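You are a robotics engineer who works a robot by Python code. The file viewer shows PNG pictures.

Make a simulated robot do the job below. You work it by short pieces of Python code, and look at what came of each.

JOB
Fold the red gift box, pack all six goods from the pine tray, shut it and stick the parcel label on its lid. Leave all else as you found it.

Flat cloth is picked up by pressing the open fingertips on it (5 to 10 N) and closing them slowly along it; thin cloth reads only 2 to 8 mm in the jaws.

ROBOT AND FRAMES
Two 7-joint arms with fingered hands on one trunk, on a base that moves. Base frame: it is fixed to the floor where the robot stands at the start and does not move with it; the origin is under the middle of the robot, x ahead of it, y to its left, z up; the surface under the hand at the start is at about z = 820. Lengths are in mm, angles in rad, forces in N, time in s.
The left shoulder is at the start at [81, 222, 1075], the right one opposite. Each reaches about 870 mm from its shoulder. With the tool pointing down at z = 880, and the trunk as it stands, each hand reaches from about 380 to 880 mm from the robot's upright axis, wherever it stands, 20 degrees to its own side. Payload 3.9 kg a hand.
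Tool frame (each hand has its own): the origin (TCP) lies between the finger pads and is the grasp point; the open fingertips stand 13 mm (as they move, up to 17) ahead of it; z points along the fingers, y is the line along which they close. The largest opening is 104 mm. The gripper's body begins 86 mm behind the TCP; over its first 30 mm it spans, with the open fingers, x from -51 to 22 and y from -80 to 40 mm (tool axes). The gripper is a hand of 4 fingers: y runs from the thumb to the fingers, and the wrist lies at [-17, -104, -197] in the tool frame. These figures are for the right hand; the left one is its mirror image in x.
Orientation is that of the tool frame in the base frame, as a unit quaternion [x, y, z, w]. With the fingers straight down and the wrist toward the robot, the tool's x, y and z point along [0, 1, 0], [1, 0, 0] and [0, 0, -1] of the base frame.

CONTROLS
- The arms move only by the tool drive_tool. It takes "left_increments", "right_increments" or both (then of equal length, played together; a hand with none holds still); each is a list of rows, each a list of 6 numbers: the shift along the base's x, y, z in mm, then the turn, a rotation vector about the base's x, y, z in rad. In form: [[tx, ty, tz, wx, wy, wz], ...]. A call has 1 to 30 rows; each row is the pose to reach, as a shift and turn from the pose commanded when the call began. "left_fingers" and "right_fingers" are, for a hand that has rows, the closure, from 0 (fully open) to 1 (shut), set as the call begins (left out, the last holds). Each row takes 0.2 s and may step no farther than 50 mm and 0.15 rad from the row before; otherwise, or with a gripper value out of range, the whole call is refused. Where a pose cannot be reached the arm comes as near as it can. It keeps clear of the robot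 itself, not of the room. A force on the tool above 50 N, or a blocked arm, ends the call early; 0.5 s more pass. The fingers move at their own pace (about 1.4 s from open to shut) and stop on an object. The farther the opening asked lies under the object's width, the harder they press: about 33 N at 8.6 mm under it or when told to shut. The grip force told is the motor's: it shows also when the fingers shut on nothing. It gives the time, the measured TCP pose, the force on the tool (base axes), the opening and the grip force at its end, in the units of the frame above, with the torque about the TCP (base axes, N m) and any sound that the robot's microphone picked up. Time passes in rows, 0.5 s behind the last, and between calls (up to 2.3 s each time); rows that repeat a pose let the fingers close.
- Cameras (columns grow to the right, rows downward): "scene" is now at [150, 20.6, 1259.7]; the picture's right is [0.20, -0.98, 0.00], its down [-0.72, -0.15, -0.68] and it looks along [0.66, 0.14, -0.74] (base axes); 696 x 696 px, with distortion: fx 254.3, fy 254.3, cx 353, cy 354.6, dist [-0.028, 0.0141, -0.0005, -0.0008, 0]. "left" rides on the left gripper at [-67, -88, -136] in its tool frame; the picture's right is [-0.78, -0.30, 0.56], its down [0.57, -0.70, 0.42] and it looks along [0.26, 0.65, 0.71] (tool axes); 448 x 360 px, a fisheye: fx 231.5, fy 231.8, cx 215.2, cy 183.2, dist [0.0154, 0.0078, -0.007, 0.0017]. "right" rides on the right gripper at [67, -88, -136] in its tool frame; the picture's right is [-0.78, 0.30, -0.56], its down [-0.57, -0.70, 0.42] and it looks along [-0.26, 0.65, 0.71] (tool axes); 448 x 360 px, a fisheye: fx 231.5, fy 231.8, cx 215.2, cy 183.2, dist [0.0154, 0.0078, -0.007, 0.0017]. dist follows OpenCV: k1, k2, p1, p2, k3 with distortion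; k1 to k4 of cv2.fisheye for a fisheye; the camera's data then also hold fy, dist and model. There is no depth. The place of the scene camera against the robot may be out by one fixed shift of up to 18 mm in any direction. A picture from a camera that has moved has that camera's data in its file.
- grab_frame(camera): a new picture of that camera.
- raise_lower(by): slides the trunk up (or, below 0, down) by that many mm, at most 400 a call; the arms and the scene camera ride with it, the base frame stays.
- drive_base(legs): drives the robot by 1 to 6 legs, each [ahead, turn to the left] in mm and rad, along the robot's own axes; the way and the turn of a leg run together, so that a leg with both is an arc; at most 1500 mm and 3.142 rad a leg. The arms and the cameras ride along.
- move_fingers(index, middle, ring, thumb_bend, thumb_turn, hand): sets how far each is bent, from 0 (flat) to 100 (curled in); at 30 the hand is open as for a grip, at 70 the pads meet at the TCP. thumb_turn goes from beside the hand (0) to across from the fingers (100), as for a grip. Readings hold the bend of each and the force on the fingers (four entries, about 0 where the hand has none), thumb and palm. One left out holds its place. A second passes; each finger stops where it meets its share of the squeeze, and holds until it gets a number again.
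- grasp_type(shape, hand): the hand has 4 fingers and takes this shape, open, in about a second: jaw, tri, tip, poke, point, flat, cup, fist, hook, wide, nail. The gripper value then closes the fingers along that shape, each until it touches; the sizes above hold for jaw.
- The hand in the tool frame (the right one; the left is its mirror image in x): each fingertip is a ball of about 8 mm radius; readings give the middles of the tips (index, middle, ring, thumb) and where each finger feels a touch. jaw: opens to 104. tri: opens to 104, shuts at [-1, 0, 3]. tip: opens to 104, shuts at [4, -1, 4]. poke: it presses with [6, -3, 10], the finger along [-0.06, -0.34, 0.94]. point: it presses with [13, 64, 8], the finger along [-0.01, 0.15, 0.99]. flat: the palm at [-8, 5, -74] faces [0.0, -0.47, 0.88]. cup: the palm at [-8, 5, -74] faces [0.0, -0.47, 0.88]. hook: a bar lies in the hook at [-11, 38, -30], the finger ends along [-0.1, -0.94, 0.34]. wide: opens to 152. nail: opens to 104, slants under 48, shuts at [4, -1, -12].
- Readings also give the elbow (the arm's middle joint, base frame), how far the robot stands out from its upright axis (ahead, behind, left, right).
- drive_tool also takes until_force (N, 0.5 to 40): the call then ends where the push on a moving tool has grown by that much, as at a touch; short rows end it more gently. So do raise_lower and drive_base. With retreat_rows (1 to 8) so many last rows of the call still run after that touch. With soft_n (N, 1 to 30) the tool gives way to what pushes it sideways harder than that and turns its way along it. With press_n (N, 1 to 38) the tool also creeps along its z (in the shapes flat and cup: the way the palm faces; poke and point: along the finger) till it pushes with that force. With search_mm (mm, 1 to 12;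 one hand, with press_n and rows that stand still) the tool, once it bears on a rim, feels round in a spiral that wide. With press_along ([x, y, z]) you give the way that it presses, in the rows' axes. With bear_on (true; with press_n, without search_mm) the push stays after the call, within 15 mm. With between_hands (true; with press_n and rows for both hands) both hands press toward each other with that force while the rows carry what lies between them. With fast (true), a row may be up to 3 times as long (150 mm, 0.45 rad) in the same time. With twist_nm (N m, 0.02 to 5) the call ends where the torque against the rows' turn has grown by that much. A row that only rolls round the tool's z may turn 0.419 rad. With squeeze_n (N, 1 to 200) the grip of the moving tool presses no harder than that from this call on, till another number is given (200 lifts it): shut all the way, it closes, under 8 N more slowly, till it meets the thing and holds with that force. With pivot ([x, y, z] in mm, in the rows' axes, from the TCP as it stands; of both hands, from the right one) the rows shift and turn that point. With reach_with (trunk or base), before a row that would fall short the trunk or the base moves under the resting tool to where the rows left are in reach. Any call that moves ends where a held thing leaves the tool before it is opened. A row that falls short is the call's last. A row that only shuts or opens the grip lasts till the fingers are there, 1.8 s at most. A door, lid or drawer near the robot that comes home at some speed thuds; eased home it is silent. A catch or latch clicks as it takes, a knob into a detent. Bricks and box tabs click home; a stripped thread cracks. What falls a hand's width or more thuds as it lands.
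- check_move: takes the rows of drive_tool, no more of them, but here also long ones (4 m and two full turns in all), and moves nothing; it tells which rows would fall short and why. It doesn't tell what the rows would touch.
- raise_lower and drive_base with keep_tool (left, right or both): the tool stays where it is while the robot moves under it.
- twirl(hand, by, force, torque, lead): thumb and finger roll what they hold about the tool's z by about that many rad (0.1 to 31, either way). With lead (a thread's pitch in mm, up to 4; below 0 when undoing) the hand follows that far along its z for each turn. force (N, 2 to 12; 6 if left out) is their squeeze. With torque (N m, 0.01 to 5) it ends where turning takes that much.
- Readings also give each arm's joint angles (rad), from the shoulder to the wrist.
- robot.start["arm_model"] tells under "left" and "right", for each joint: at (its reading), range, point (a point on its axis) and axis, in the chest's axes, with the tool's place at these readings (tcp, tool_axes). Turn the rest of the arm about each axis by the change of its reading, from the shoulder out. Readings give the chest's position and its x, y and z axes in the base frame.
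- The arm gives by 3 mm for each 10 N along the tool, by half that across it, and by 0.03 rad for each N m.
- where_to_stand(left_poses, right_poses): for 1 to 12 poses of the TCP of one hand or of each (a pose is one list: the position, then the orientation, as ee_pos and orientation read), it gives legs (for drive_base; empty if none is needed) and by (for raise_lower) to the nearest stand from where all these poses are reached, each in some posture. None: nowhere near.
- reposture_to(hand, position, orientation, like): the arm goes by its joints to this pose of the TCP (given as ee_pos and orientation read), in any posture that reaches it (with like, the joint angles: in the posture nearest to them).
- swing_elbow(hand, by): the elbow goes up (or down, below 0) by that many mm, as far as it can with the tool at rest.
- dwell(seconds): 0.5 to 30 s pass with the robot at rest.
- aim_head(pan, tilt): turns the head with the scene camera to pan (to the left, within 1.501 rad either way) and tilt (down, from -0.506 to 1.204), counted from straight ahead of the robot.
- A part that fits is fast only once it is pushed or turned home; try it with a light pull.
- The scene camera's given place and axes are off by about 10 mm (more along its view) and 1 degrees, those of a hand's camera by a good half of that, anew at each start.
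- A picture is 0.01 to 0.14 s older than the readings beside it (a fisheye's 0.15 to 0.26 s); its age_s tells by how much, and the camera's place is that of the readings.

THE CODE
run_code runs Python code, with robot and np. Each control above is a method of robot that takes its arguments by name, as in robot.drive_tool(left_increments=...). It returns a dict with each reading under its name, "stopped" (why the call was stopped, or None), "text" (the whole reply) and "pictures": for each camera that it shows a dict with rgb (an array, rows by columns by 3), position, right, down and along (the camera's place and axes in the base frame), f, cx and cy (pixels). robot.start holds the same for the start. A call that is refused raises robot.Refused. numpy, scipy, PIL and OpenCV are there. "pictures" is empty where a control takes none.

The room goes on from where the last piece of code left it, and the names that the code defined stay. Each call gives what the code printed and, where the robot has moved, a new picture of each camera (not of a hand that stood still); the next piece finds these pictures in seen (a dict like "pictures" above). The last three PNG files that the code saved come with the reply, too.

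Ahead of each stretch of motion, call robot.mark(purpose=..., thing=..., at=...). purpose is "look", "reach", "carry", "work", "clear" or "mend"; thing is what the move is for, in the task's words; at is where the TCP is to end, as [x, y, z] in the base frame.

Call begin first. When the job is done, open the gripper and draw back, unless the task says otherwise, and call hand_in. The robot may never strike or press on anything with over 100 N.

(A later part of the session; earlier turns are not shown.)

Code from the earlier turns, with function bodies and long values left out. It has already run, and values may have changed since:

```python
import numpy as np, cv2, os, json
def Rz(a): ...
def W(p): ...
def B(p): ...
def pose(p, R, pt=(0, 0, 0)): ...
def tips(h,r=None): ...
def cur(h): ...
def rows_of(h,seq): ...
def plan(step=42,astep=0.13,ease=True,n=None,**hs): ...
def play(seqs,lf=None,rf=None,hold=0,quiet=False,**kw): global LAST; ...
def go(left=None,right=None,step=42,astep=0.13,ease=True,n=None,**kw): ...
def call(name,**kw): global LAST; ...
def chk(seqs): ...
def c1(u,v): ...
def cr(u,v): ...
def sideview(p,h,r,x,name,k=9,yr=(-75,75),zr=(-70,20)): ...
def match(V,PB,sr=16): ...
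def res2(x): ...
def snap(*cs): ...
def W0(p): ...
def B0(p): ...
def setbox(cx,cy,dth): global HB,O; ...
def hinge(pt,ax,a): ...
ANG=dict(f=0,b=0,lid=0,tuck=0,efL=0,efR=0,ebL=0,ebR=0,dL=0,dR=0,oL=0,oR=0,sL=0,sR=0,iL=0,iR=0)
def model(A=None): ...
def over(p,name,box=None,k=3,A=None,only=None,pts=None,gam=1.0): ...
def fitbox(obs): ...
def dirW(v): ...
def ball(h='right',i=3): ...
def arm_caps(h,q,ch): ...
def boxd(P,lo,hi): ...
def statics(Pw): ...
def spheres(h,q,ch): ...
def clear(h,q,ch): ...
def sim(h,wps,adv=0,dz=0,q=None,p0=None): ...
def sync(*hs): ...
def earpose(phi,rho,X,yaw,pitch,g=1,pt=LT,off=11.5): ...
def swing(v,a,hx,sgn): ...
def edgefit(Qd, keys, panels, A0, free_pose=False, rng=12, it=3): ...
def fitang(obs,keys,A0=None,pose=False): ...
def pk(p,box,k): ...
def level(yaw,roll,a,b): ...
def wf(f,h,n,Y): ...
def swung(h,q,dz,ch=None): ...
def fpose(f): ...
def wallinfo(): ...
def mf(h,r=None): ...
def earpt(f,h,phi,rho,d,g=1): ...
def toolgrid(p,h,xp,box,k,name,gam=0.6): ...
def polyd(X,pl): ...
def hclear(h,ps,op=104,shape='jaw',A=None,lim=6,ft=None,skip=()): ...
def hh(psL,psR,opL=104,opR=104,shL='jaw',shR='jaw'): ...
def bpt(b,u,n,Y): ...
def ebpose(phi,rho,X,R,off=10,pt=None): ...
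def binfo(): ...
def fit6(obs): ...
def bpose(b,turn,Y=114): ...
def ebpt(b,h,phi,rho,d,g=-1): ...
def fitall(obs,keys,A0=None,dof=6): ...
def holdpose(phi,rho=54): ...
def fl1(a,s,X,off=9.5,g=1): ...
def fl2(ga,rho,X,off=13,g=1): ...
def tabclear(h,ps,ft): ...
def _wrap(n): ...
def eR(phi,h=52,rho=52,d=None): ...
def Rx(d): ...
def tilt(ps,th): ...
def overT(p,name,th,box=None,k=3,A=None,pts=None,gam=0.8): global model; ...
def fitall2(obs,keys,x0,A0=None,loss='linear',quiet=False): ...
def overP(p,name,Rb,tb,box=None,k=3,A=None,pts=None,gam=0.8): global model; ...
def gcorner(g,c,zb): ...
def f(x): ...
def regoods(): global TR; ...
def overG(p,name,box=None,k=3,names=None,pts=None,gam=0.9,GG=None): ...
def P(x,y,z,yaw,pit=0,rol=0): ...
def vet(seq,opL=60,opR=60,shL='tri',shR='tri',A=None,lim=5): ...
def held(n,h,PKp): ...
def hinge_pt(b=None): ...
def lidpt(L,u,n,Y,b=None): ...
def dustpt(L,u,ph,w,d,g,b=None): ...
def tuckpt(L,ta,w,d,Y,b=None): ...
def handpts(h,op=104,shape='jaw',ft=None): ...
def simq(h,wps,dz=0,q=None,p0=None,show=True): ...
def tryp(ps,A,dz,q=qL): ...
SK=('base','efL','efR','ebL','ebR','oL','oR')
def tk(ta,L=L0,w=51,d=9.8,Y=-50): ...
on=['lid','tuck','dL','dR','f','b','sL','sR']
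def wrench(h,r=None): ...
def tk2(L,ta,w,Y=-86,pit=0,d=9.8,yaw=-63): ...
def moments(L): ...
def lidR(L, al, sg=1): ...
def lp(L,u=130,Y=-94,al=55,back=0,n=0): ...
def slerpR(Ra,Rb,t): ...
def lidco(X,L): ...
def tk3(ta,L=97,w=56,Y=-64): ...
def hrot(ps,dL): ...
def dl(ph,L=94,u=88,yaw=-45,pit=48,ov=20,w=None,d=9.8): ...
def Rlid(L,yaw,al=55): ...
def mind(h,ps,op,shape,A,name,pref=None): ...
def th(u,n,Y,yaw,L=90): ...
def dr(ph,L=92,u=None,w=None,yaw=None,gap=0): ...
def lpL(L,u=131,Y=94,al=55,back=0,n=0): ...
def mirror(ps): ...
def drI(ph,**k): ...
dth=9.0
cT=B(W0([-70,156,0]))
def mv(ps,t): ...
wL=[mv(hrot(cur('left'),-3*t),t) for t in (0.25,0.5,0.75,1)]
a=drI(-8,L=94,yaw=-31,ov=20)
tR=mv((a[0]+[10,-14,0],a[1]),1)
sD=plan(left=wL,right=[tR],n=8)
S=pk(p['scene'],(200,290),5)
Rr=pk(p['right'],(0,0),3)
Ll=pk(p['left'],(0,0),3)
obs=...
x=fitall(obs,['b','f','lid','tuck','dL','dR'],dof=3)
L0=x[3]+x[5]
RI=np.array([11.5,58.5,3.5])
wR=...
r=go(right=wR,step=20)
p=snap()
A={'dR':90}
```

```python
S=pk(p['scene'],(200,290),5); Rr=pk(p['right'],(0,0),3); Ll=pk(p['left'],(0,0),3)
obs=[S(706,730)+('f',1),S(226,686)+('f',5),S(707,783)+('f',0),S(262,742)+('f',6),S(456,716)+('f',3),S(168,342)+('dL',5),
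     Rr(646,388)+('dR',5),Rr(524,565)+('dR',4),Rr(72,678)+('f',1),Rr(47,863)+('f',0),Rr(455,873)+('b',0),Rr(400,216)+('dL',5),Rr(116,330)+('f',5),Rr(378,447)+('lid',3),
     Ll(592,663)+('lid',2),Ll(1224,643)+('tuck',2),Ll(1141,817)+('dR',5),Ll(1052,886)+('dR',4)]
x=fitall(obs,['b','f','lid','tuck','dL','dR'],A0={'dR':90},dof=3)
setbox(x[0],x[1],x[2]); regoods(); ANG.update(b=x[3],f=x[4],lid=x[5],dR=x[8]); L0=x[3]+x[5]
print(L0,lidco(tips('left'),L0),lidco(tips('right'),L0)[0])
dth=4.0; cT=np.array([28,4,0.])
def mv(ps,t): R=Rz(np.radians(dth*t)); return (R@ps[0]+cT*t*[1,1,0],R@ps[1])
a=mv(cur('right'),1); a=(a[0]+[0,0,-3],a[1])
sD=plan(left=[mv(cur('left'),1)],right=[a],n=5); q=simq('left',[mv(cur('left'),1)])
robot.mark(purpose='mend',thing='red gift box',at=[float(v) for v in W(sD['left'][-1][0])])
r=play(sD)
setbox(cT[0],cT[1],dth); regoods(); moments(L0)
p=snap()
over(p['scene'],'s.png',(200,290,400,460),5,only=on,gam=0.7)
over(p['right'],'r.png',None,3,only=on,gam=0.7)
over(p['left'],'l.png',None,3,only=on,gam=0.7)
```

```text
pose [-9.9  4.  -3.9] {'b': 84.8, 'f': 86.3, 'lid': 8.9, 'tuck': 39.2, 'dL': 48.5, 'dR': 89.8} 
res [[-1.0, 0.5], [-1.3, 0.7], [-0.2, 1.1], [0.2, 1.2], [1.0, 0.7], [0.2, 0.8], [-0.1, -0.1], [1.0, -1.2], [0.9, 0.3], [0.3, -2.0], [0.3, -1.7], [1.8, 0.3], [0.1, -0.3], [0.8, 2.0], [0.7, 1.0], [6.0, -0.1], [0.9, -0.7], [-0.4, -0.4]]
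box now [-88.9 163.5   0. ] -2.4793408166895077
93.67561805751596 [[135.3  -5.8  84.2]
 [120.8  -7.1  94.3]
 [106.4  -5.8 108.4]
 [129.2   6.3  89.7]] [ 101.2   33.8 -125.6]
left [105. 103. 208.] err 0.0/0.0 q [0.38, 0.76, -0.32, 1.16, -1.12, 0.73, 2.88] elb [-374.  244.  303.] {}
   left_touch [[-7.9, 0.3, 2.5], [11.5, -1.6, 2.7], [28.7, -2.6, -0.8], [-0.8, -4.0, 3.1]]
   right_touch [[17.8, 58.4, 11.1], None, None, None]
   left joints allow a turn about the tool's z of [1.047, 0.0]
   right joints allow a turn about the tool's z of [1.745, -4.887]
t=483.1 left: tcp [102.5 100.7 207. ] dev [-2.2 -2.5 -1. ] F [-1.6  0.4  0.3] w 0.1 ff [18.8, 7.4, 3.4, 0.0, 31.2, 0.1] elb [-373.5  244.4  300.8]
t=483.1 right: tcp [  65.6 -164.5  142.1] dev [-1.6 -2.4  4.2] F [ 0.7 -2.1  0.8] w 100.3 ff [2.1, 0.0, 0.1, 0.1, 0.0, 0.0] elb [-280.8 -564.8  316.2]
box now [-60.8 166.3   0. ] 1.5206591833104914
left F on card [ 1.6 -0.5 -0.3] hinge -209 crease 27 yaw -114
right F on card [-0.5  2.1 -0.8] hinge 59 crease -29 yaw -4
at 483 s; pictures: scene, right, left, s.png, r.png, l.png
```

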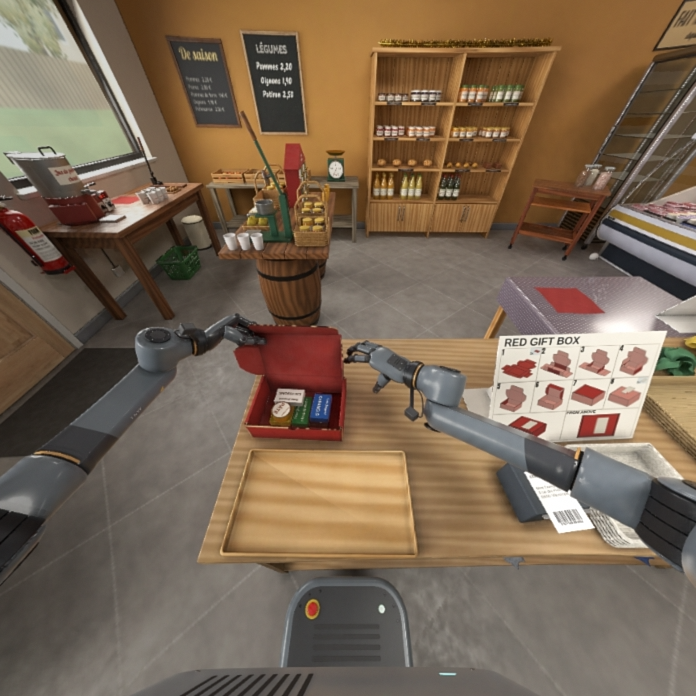

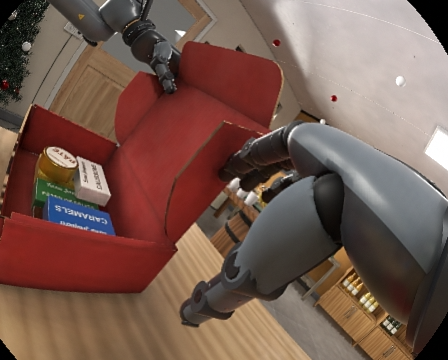

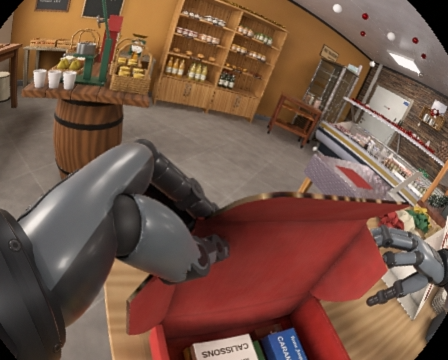

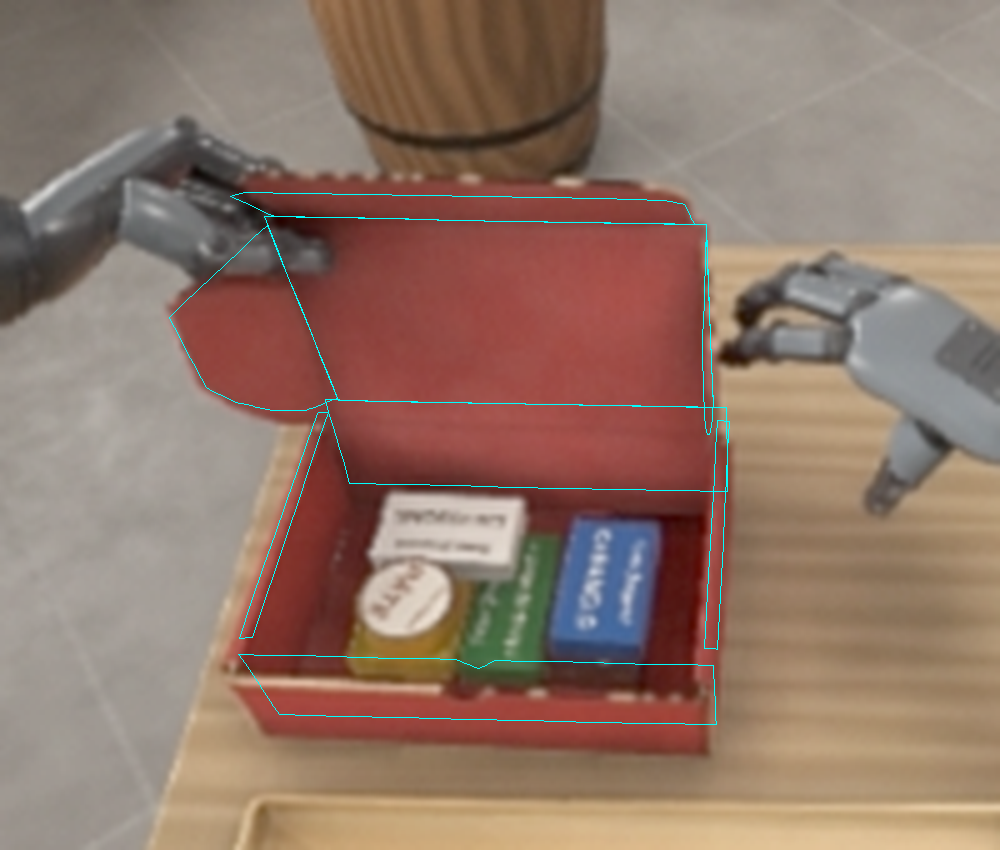

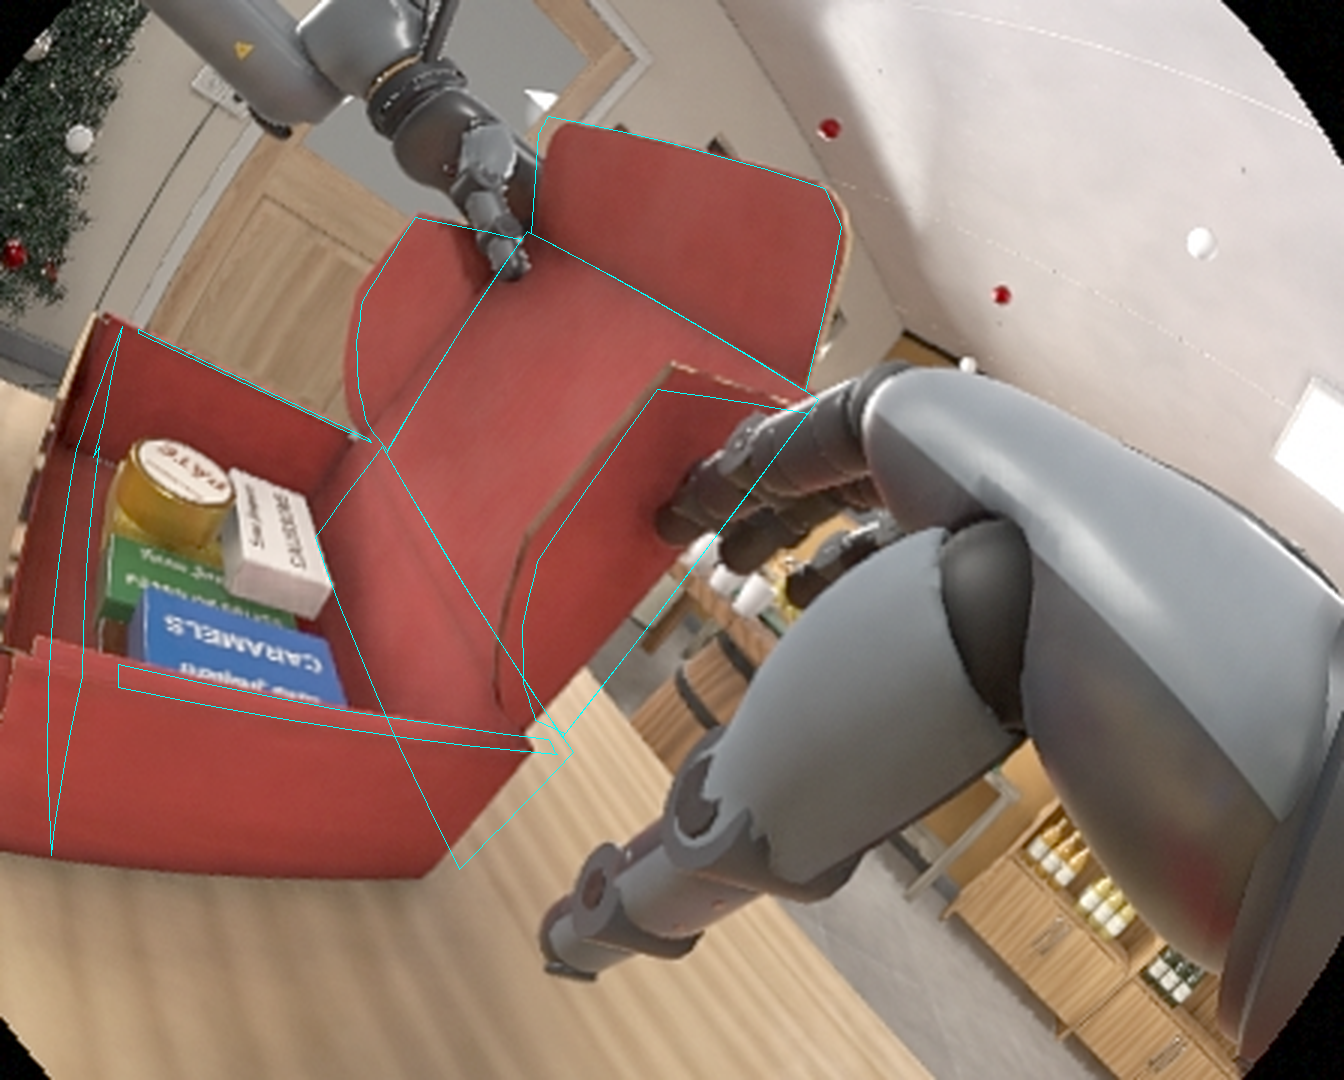

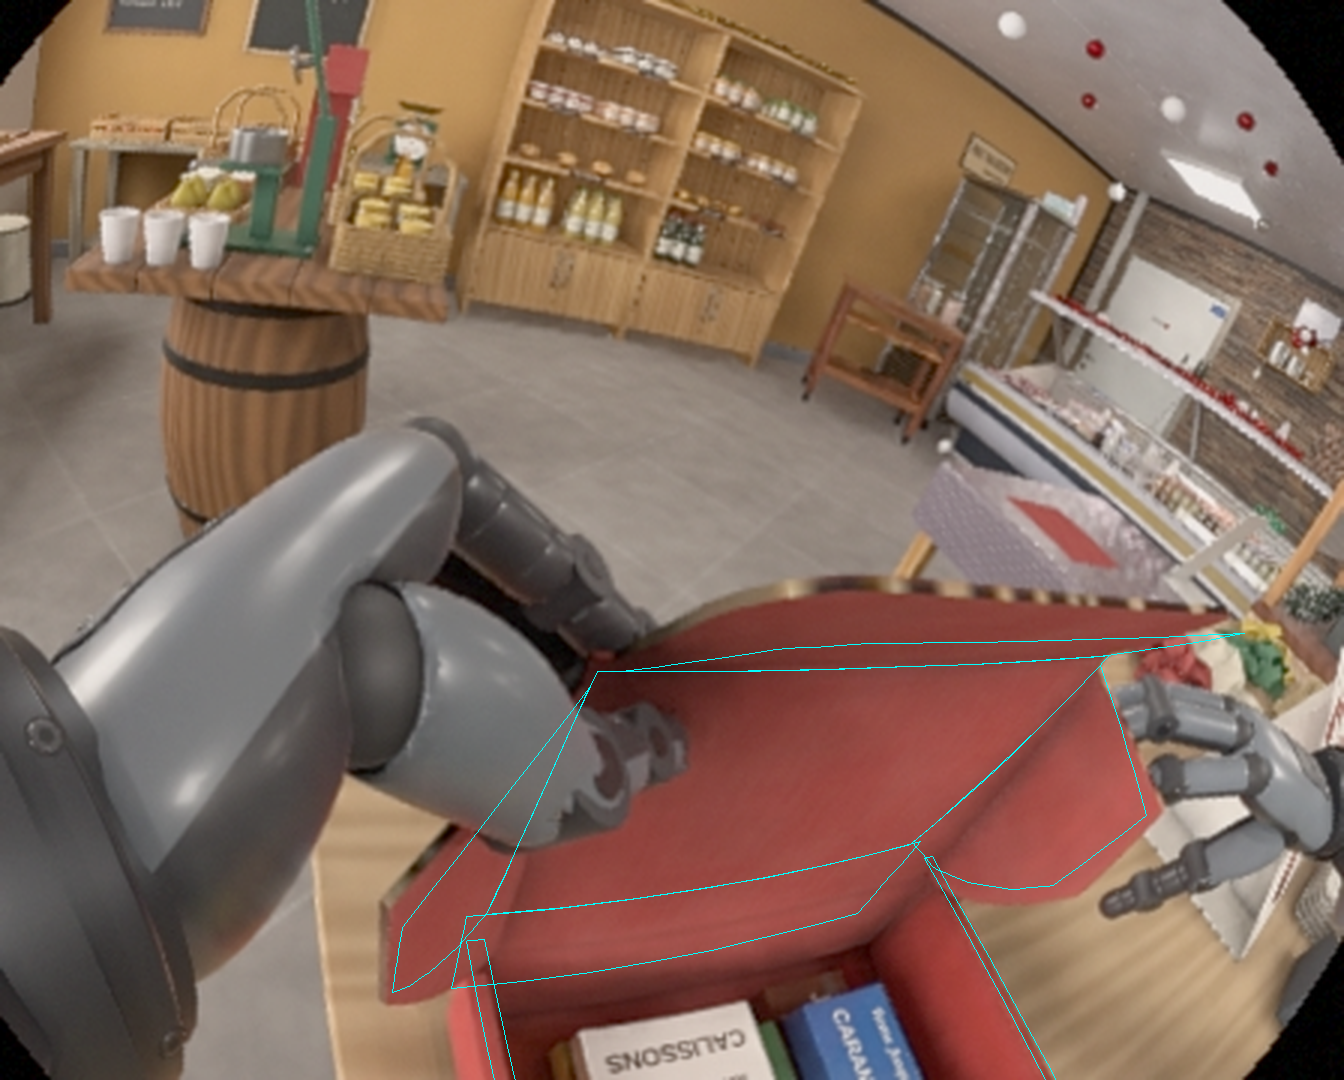

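```python
S=pk(p['scene'],(200,290),5); Rr=pk(p['right'],(0,0),3); Ll=pk(p['left'],(0,0),3)
obs=[S(708,700)+('f',1),S(230,680)+('f',5),S(708,754)+('f',0),S(265,735)+('f',6),S(458,696)+('f',3),S(165,302)+('dL',5),
     Rr(672,363)+('dR',5),Rr(526,537)+('dR',4),Rr(424,877)+('b',0),Rr(414,214)+('dL',5),Rr(97,314)+('f',5),Rr(370,440)+('lid',3),Rr(531,748)+('b',1),
     Ll(597,655)+('lid',2),Ll(1228,607)+('tuck',2),Ll(1162,812)+('dR',5),Ll(1062,900)+('dR',4),Ll(384,901)+('dL',5)]
x=fitall(obs,['b','f','lid','tuck','dL','dR'],A0={'dR':90},dof=3)
setbox(x[0],x[1],x[2]); regoods(); ANG.update(b=x[3],f=x[4],lid=x[5],dR=x[8],dL=x[7],tuck=37); L0=x[3]+x[5]
print(L0,lidco(tips('left'),L0),lidco(tips('right'),L0)[0])
RT=np.array([-0.1,-33.1,2.0]); OPR=48.5
def dlT(ph,L=95,u=102,w=48,yaw=0,gap=0): return mirror(pose(dustpt(L,u,ph,w,9.5+gap,-1),Rlid(L,yaw,57),RT))
def thL(u,n,Y,yaw,L=93): return mirror(pose(lidpt(L,u,n,-Y),Rlid(L,yaw,57),RT))
wL=[thL(160,33,138,0),thL(156,20,168,1),thL(128,12,174,2),dlT(47,yaw=3,u=100,w=50,gap=7)]
s=plan(left=wL,step=30)
for Lx in (88,97):
  for i,ps in enumerate(s['left']):
    c=hclear('left',ps,OPR,'jaw',A={'lid':Lx-ANG['b'],'dL':47},lim=6,skip=SK)
    if c: print(Lx,i,c)
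print(lidco(wL[-1][0]+wL[-1][1]@(RT*[-1,1,1]),95))
q=simq('left',wL+[dlT(70,yaw=10),dlT(92,yaw=22),hrot(dlT(92,yaw=22),25),hrot(dlT(92,yaw=22),50)])
print(hclear('left',dlT(92,yaw=22),OPR,'jaw',A={'lid':95-ANG['b'],'dL':92},lim=8,skip=SK))
```

```text
pose [-16.    1.9  -1.1] {'b': 84.0, 'f': 85.6, 'lid': 3.3, 'tuck': 34.2, 'dL': 42.8, 'dR': 88.3} 
res [[-0.7, -0.1], [-1.4, 0.0], [0.1, 0.4], [0.2, 0.5], [1.6, 0.5], [-0.5, 0.6], [-1.2, 0.0], [0.5, -1.2], [0.2, -2.5], [3.1, -0.1], [0.6, -0.5], [-0.4, 1.7], [3.3, 0.5], [-0.9, 0.7], [3.5, -0.3], [0.2, -0.2], [4.1, -1.8], [0.3, -0.1]]
box now [-76.8 167.8   0. ] 0.4509180834964986
87.37915282529049 [[135.7  -6.3  85.6]
 [121.3  -6.1  95.1]
 [106.5  -6.1 108.2]
 [130.1   6.9  87.9]] [  94.5   31.  -127.9]
88 5 {'thT-dL': 6}
88 6 {'th3-dL': 2, 'thT-dL': -1}
97 0 {'th3-lid': 5, 'thT-lid': 1, 'th2-dL': 1, 'th3-dL': 2, 'thT-dL': 6}
97 1 {'thT-dL': 3}
[[100.   25.3 159.2]]
left [ 79. 140. 237.] err 0.0/0.0 q [0.42, 0.87, -0.3, 1.09, -1.05, 0.93, 2.88] elb [-371.  279.  329.] {}
left [ 93. 169. 233.] err 0.0/0.0 q [0.51, 0.85, -0.31, 0.91, -1.02, 1.03, 2.78] elb [-348.  272.  337.] {}
left [102. 174. 206.] err 0.0/0.0 q [0.58, 0.78, -0.33, 0.73, -1.01, 1.08, 2.67] elb [-327.  255.  336.] {}
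left [ 87. 159. 177.] err 0.0/0.0 q [0.5, 0.74, -0.31, 0.78, -1.0, 1.05, 2.59] elb [-343.  250.  317.] {}
left [ 70. 134. 178.] err 0.0/0.0 q [0.51, 0.74, -0.34, 0.81, -1.01, 1.12, 2.57] elb [-341.  249.  317.] {}
left [ 62. 110. 177.] err 0.0/0.0 q [0.65, 0.69, -0.42, 0.62, -1.03, 1.32, 2.45] elb [-305.  230.  332.] {}
left [ 21. 110. 156.] err 0.0/0.0 q [0.33, 0.66, -0.21, 0.96, -0.96, 1.18, 2.04] elb [-383.  239.  281.] {}
left [ -7. 110. 121.] err 0.0/0.0 q [0.2, 0.51, -0.08, 0.93, -0.87, 1.28, 1.47] elb [-414.  209.  247.] {}
{'idx3-lid': 6, 'idxT-lid': 0, 'midT-lid': 4, 'thT-dL': -1}
at 483 s; pictures: none, as the robot has not moved
```

```python
wL=[thL(162,35,138,0),thL(158,20,169,1),thL(128,10,176,2),dlT(46,L=93,yaw=3,u=100,w=50,gap=9)]
s=plan(left=wL,step=30); s['left']=[cur('left')]*2+s['left']; N=len(s['left'])
r0=cur('right'); t0=tips('right')[0]; t1=lidpt(93,98,48,lidco(t0,L0)[0,2]); d=t1-t0; print(d)
s['right']=[(r0[0]+d*min(1,(i+1)/5),r0[1]) for i in range(N)]
robot.mark(purpose='reach',thing='left dust flap of the lid',at=[float(v) for v in W(wL[-1][0])])
r=play(s,lf=1-49/104); moments(94); print(lidco(tips('left'),94),lidco(tips('right'),94)[0],r['left_fingertips'])
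p=snap()
A={'lid':10}
over(p['scene'],'s.png',(200,290,400,460),5,A=A,only=on,gam=0.7)
over(p['right'],'r.png',None,3,A=A,only=on,gam=0.7)
over(p['left'],'l.png',None,3,A=A,only=on,gam=0.7)
```

```text
[-26.4   0.   -0.5]
   right_touch [[16.2, 53.6, 12.4], None, None, None]
   left joints allow a turn about the tool's z of [0.349, -0.175]
   right joints allow a turn about the tool's z of [1.571, -4.887]
t=485.6 left: tcp [ 91.4 160.2 175. ] dev [-1.  -0.7 -2.2] F [-0.4  0.1 -0.4] w 49.1 ff [0.1, 0.0, 0.0, 0.0, 0.0, 0.0] elb [-335.3  252.2  321. ]
t=485.6 right: tcp [  21.8 -169.   139.8] dev [1.5 0.5 2.3] F [ 0.8 -1.5  0.3] w 101.5 ff [1.5, 0.0, 0.0, 0.0, 0.1, 0.0] elb [-343.  -565.5  310. ]
left F on card [ 0.4 -0.1  0.4] hinge -17 crease 55 yaw -76
right F on card [-0.8  1.5 -0.3] hinge 97 crease -24 yaw -87
[[105.6 -41.8 149.3]
 [ 87.5 -42.  162.1]
 [ 71.6 -44.  175.5]
 [ 97.5  23.7 159.1]] [  92.2   45.  -128. ] [[-11.0, 31.7, 3.8], [11.1, 31.4, 2.9], [31.8, 32.9, 0.2], [0.0, -34.2, 3.6]]
at 486 s; pictures: scene, right, left, s.png, r.png, l.png
```

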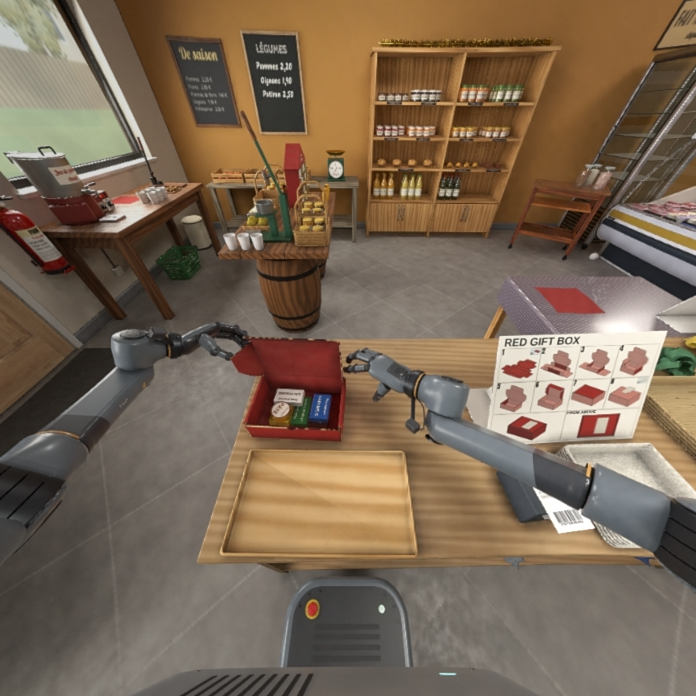

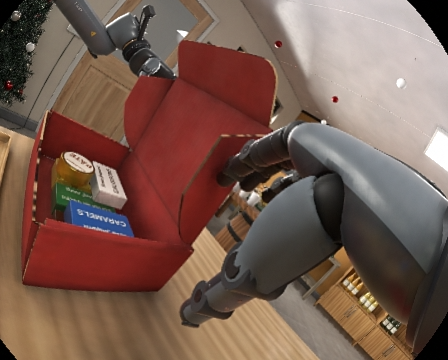

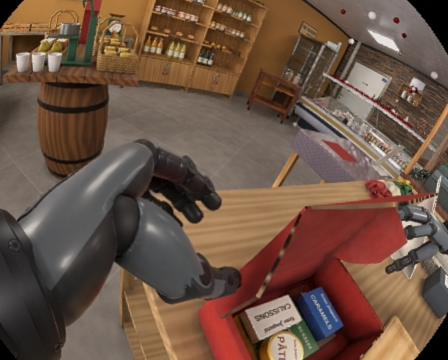

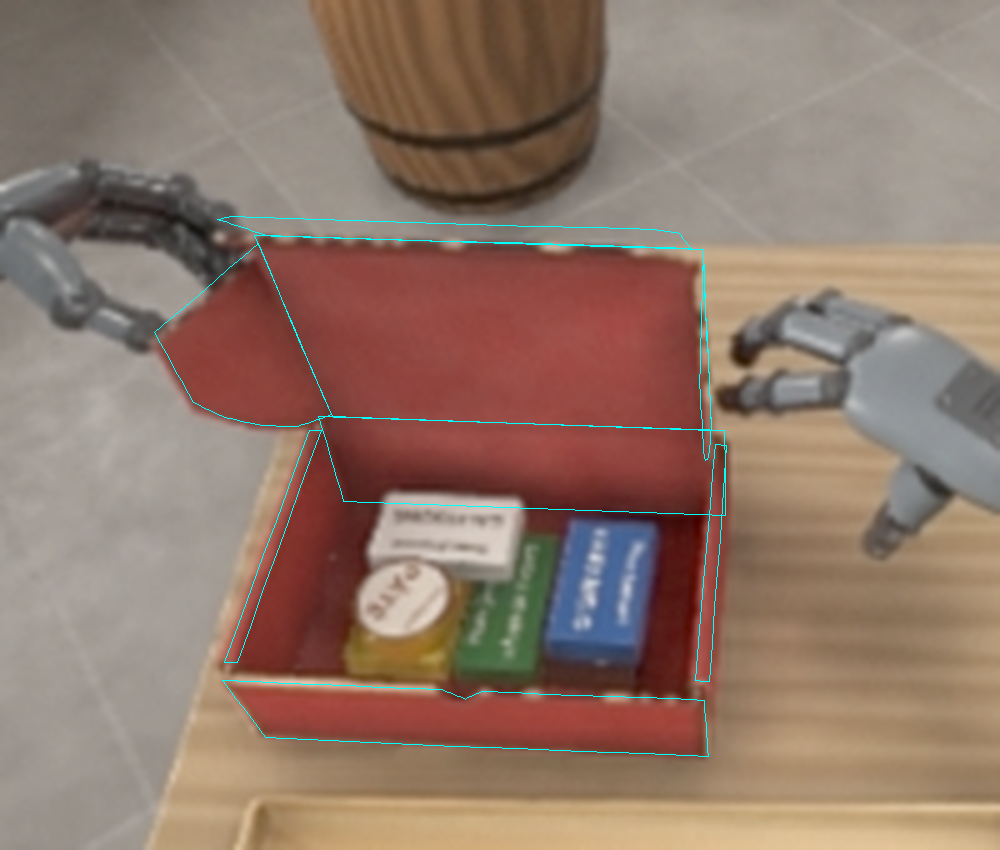

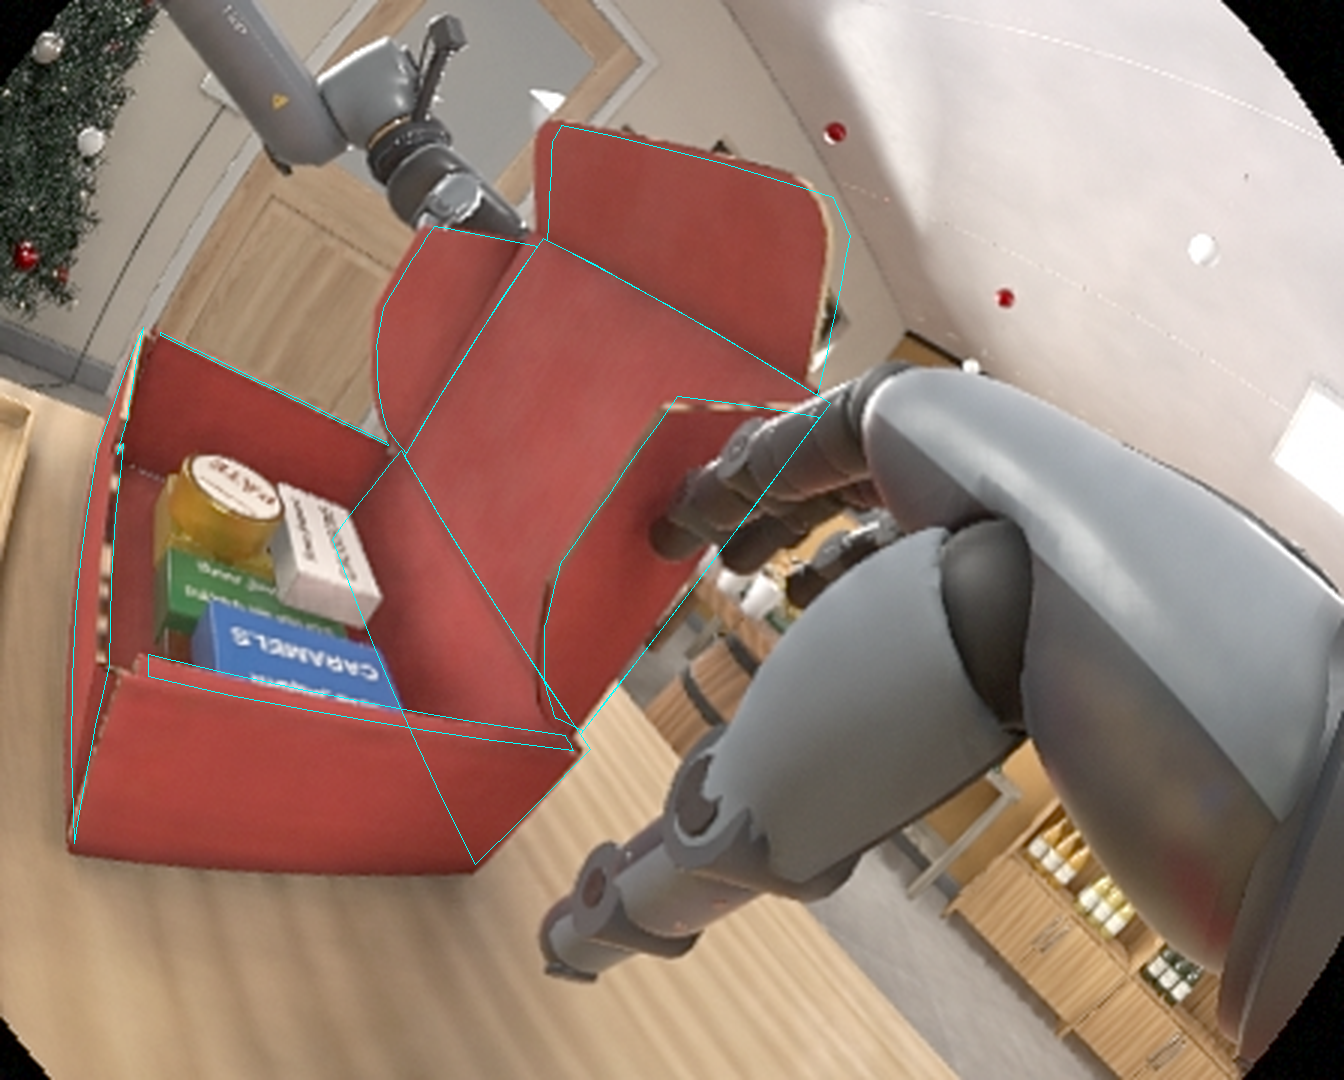

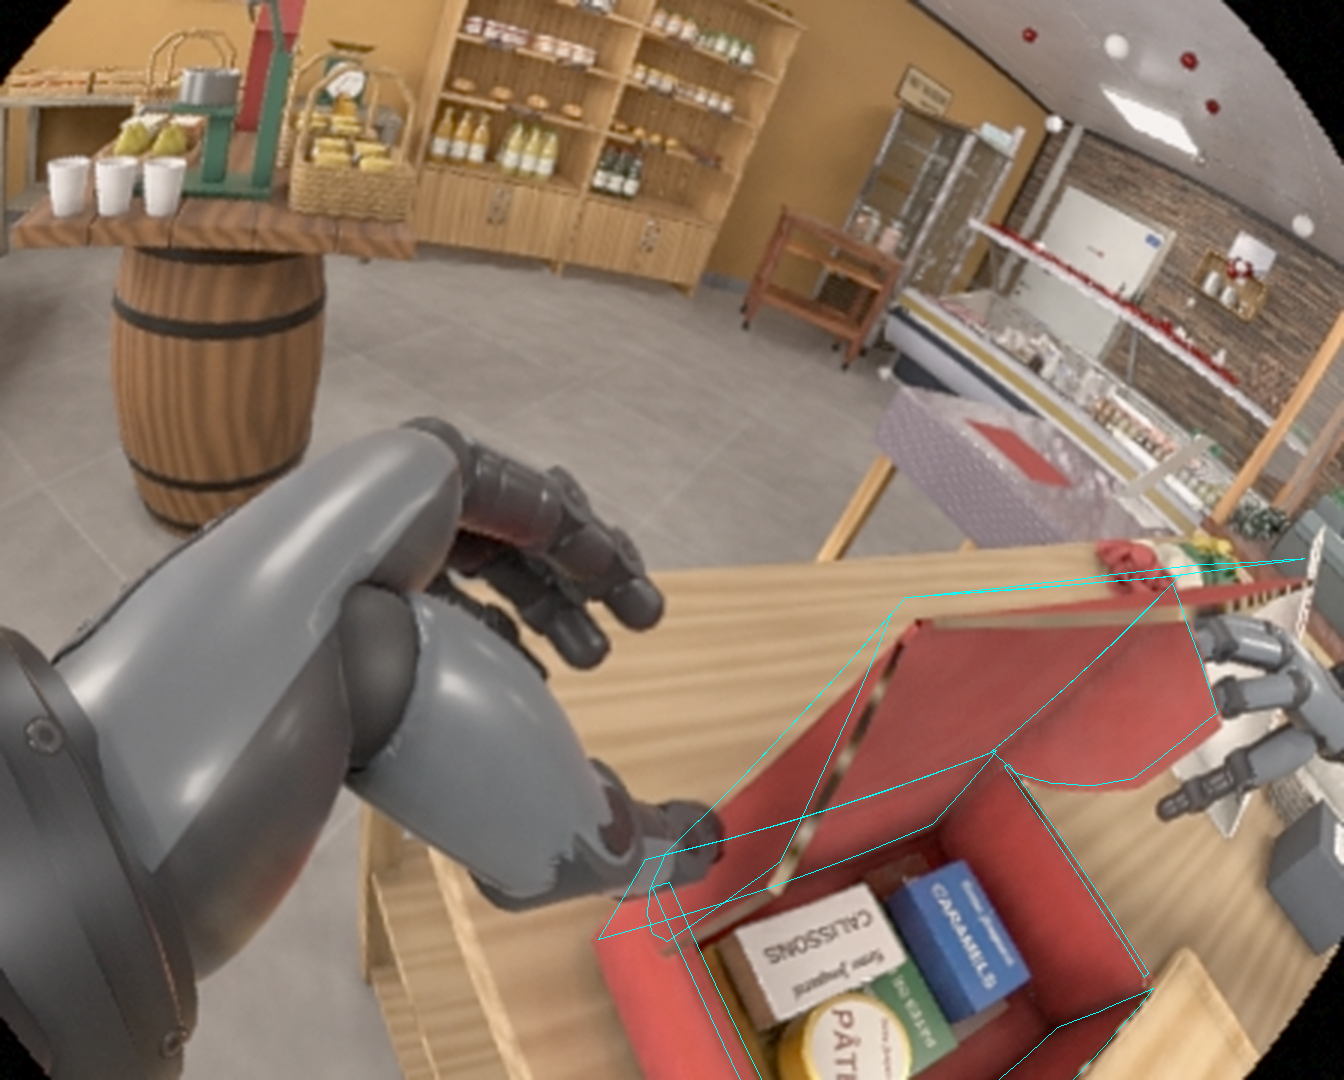

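```python
L0=96.5; ANG['lid']=L0-ANG['b']; RT=np.array([0,-34,3.3])
wL=[dlT(46,L=L0,yaw=4,u=102,w=54),dlT(60,L=L0,yaw=8,u=104,w=52),dlT(76,L=L0,yaw=14,u=107,w=49),dlT(93,L=L0,yaw=22,u=110,w=47)]
s=plan(left=wL,step=17); N=len(s['left'])
r0=cur('right'); d=np.array([-4,8.,2])
s['right']=[(r0[0]+d*np.clip((i+1-N*0.4)/(N*0.6),0,1),r0[1]) for i in range(N)]
robot.mark(purpose='work',thing='dust flaps of the lid',at=[float(v) for v in W(wL[-1][0])])
r=play(s); moments(L0); print(lidco(tips('left'),L0),lidco(tips('right'),L0)[0])
p=snap()
A={'dL':92,'dR':92}
over(p['scene'],'s.png',(200,290,400,460),5,A=A,only=on,gam=0.7)
over(p['right'],'r.png',None,3,A=A,only=on,gam=0.7)
over(p['left'],'l.png',None,3,A=A,only=on,gam=0.7)
```

```text
left_touch [None, None, None, [-3.1, -33.1, 9.7]]
   right_touch [[15.7, 56.0, 12.6], None, None, None]
   left joints allow a turn about the tool's z of [0.349, -0.349]
   right joints allow a turn about the tool's z of [1.571, -5.061]
t=487.3 left: tcp [ 57.5 110.5 182.7] dev [-2.7  0.6 -2.3] F [-0.1  2.6 -1.1] w 49.8 ff [0.0, 0.0, 0.0, 0.0, 2.3, 0.1] elb [-313.3  238.5  327.2]
t=487.3 right: tcp [  16.8 -162.3  141.8] dev [ 0.5 -0.8  2.3] F [ 1.3 -3.2  0.9] w 100.5 ff [2.3, 0.1, 0.0, 0.1, 0.1, 0.1] elb [-341.9 -564.1  308.4]
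left F on card [ 0.1 -2.6  1.1] hinge -96 crease -60 yaw -102
right F on card [-1.3  3.2 -0.9] hinge 205 crease -3 yaw -71
[[117.1  -7.8  89.8]
 [ 99.1 -12.6 101.7]
 [ 83.2 -19.3 113.6]
 [108.4  50.6 121.3]] [  98.9   44.6 -120.9]
at 487 s; pictures: scene, right, left, s.png, r.png, l.png
```

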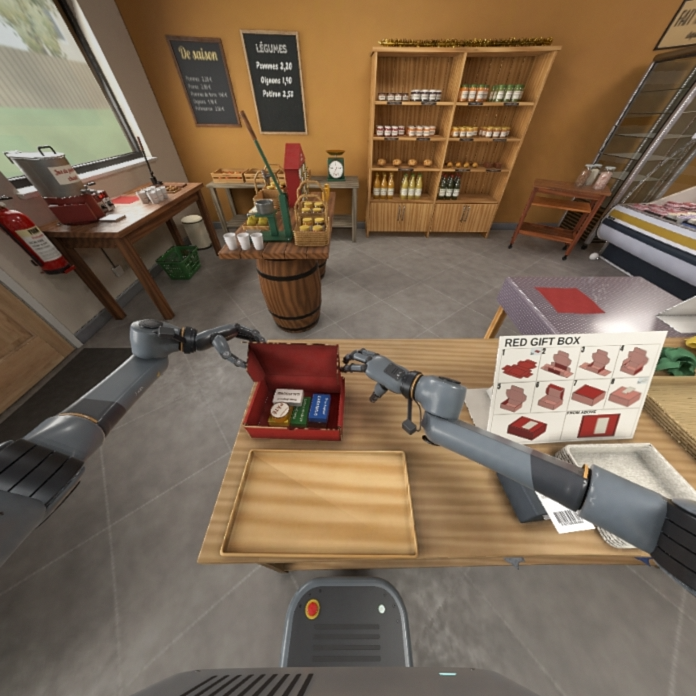

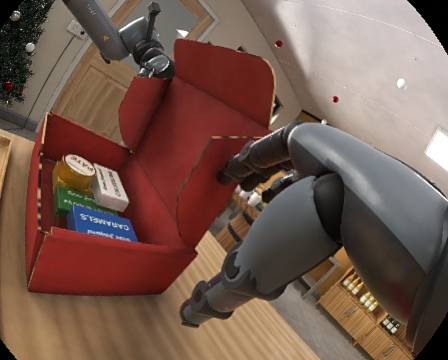

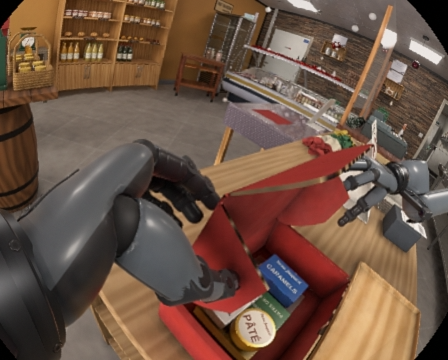

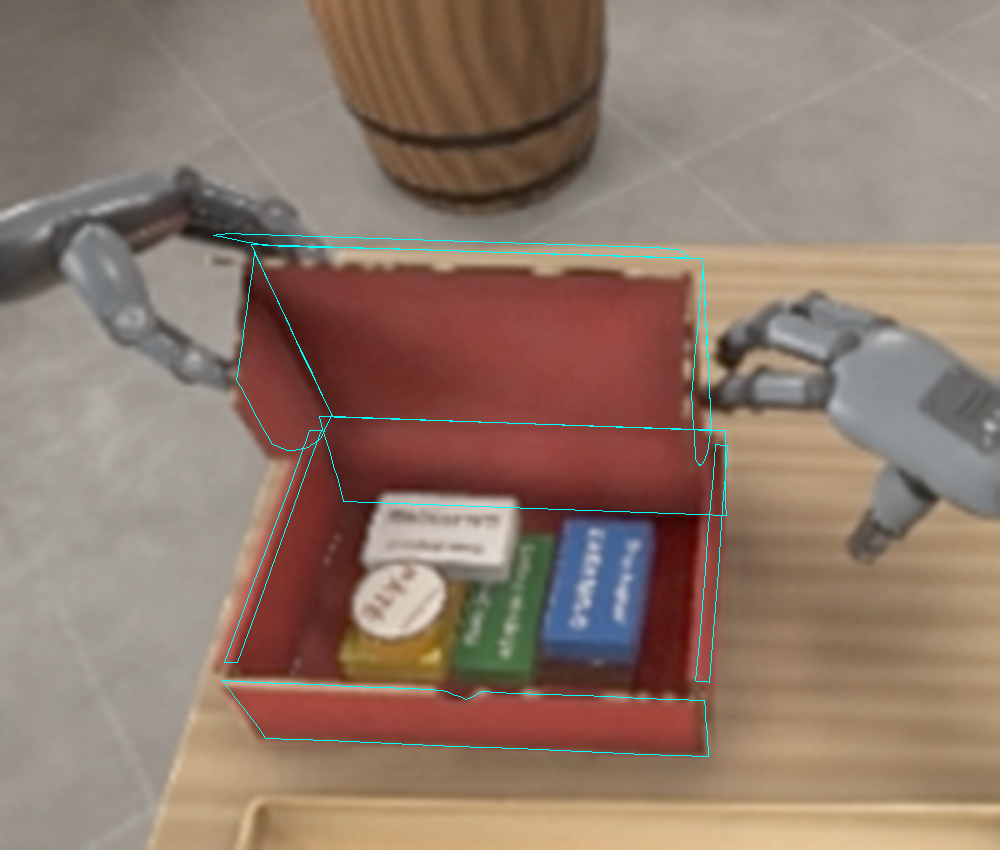

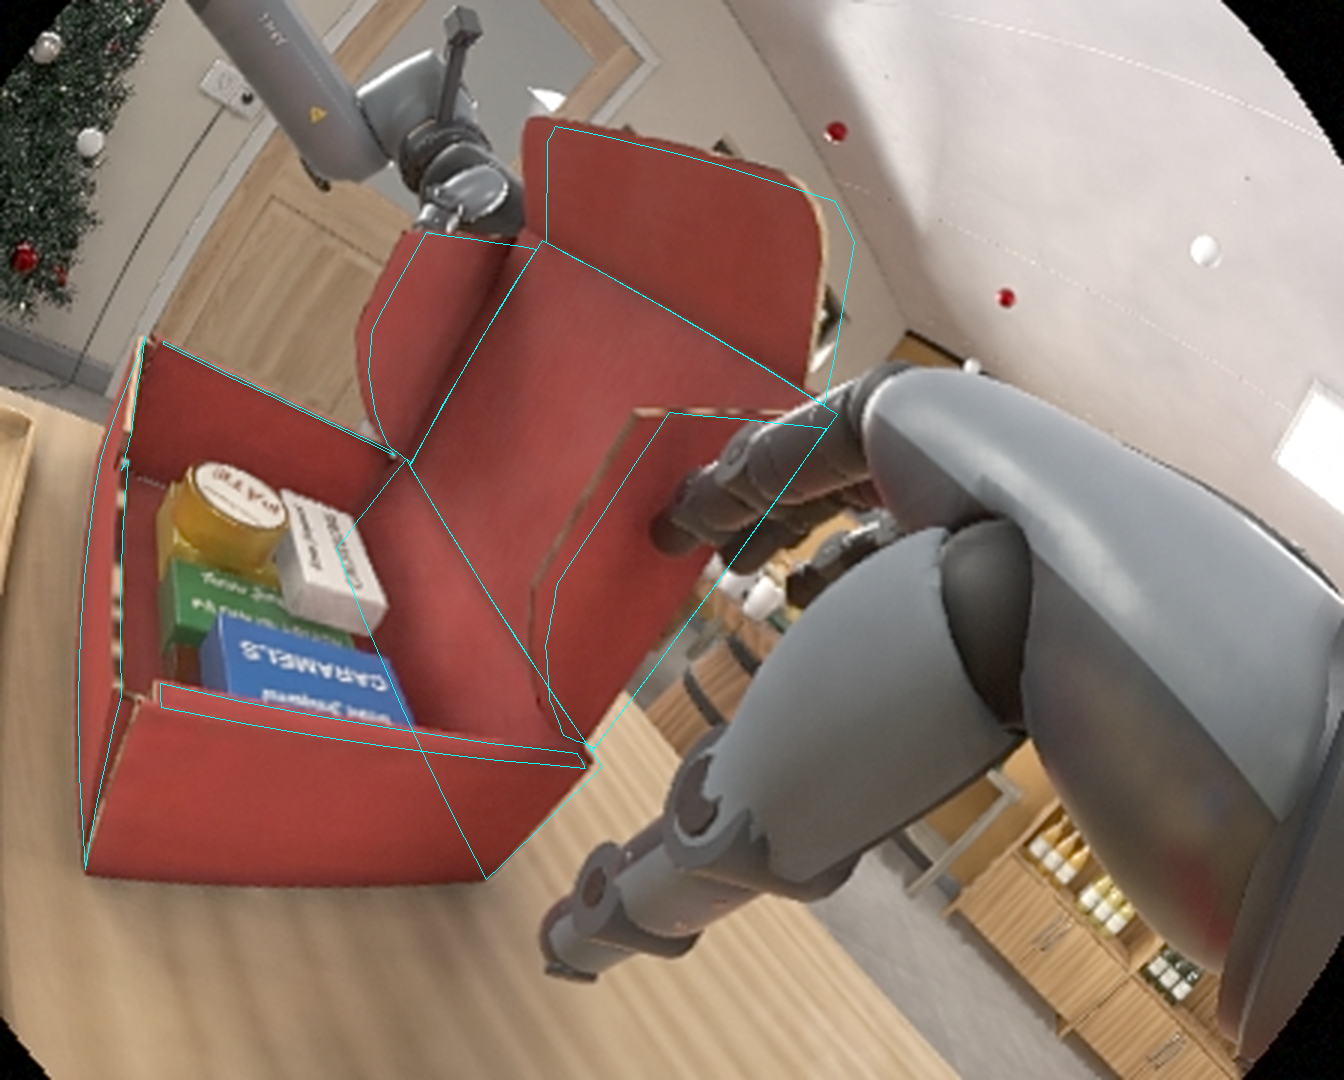

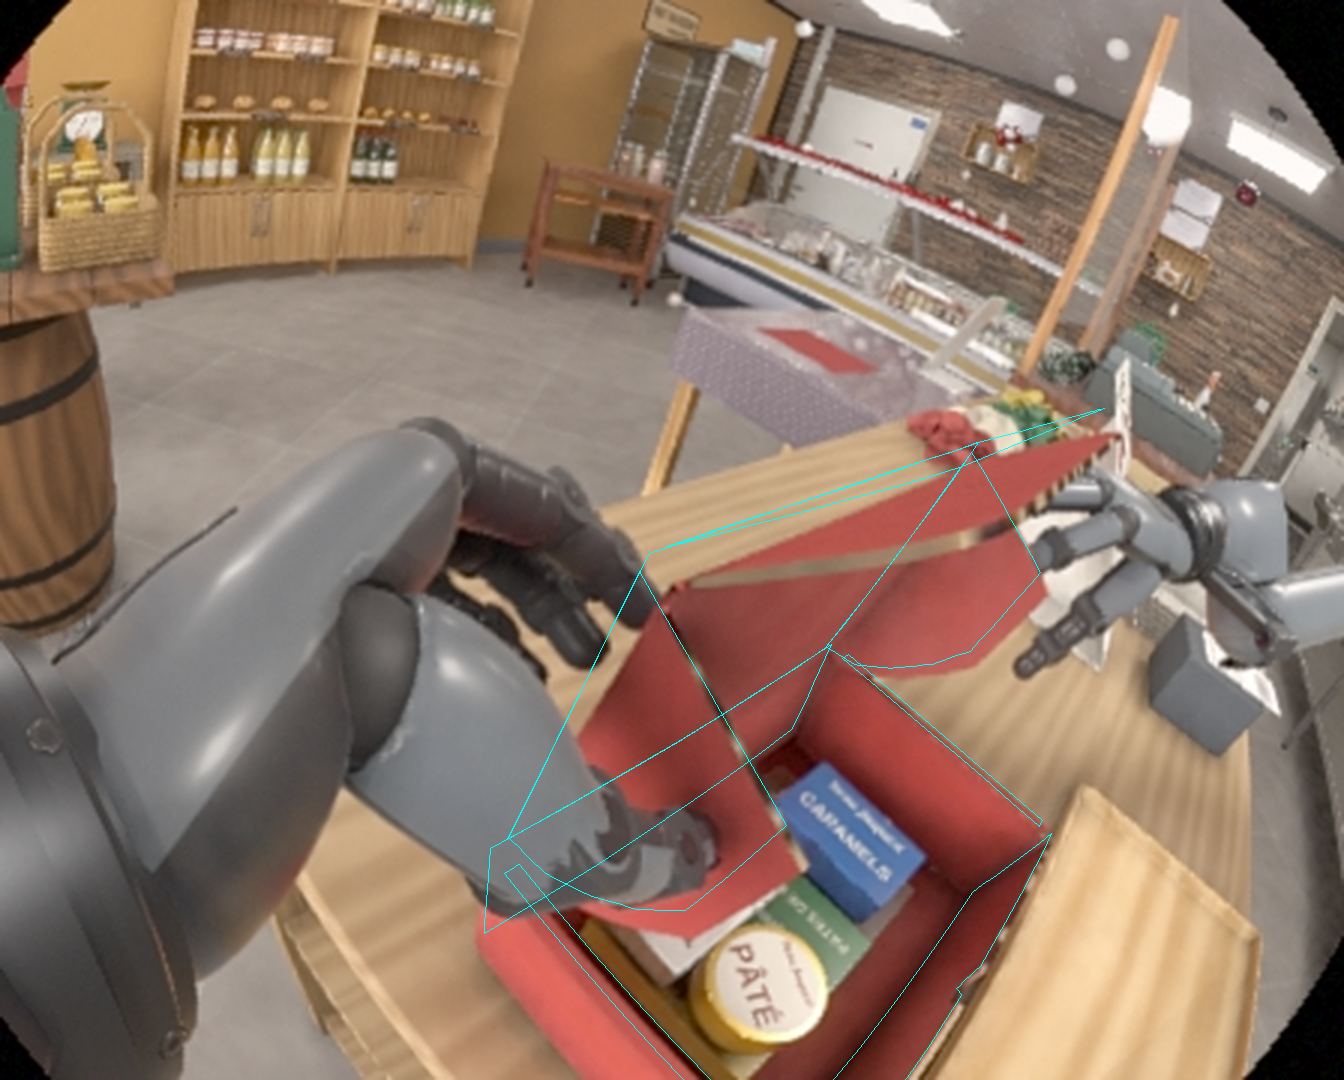

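```python
S=pk(p['scene'],(200,290),5); Rr=pk(p['right'],(0,0),3); Ll=pk(p['left'],(0,0),3)
obs=[S(704,700)+('f',1),S(222,678)+('f',5),S(704,754)+('f',0),S(260,735)+('f',6),S(462,698)+('f',3),S(233,403)+('dL',5),
     Rr(636,411)+('dR',5),Rr(532,587)+('dR',4),Rr(486,881)+('b',0),Rr(404,232)+('dL',5),Rr(142,339)+('f',5),Rr(86,872)+('f',0),Rr(120,687)+('f',1),Rr(812,397)+('lid',1),
     Ll(668,592)+('lid',2),Ll(1120,436)+('tuck',2),Ll(1047,592)+('dR',5),Ll(975,675)+('dR',4),Ll(806,868)+('dL',5),Ll(688,936)+('dL',4),Ll(1050,832)+('f',1)]
x=fitall(obs,['b','f','lid','tuck','dL','dR'],A0={'dR':93,'dL':93,'lid':16},dof=3)
setbox(x[0],x[1],x[2]); regoods(); ANG.update(b=x[3],f=x[4],lid=x[5],tuck=x[6],dL=x[7],dR=x[8]); L0=x[3]+x[5]
print(L0,lidco(tips('left'),L0),lidco(tips('right'),L0))
```

```text
pose [0.4 1.9 0.1] {'b': 85.5, 'f': 85.3, 'lid': 14.9, 'tuck': 36.4, 'dL': 92.2, 'dR': 92.0} 
res [[-0.5, 0.0], [-0.5, 0.7], [0.3, 0.3], [0.6, 0.6], [0.1, 0.2], [-0.6, -0.2], [-0.4, -0.1], [0.3, 0.1], [-0.3, -1.7], [0.6, -0.4], [1.1, -1.1], [0.3, -2.3], [0.5, 0.9], [1.6, 0.4], [1.9, 0.1], [2.2, -0.2], [0.6, 0.4], [-1.0, -3.4], [-0.8, 0.2], [0.5, -0.6], [0.3, 1.1]]
box now [-76.5 169.7   0. ] 0.5798509188806412
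100.34304610771484 [[115.9 -17.3  87.7]
 [ 97.6 -20.9  99.6]
 [ 81.3 -26.5 111.5]
 [111.1  41.5 119.4]] [[ 101.2   36.7 -122.9]
 [ 103.8   13.7 -130.3]
 [ 104.1   -5.  -145.7]
 [  45.7   89.9 -202.4]]
at 487 s; pictures: none, as the robot has not moved
```

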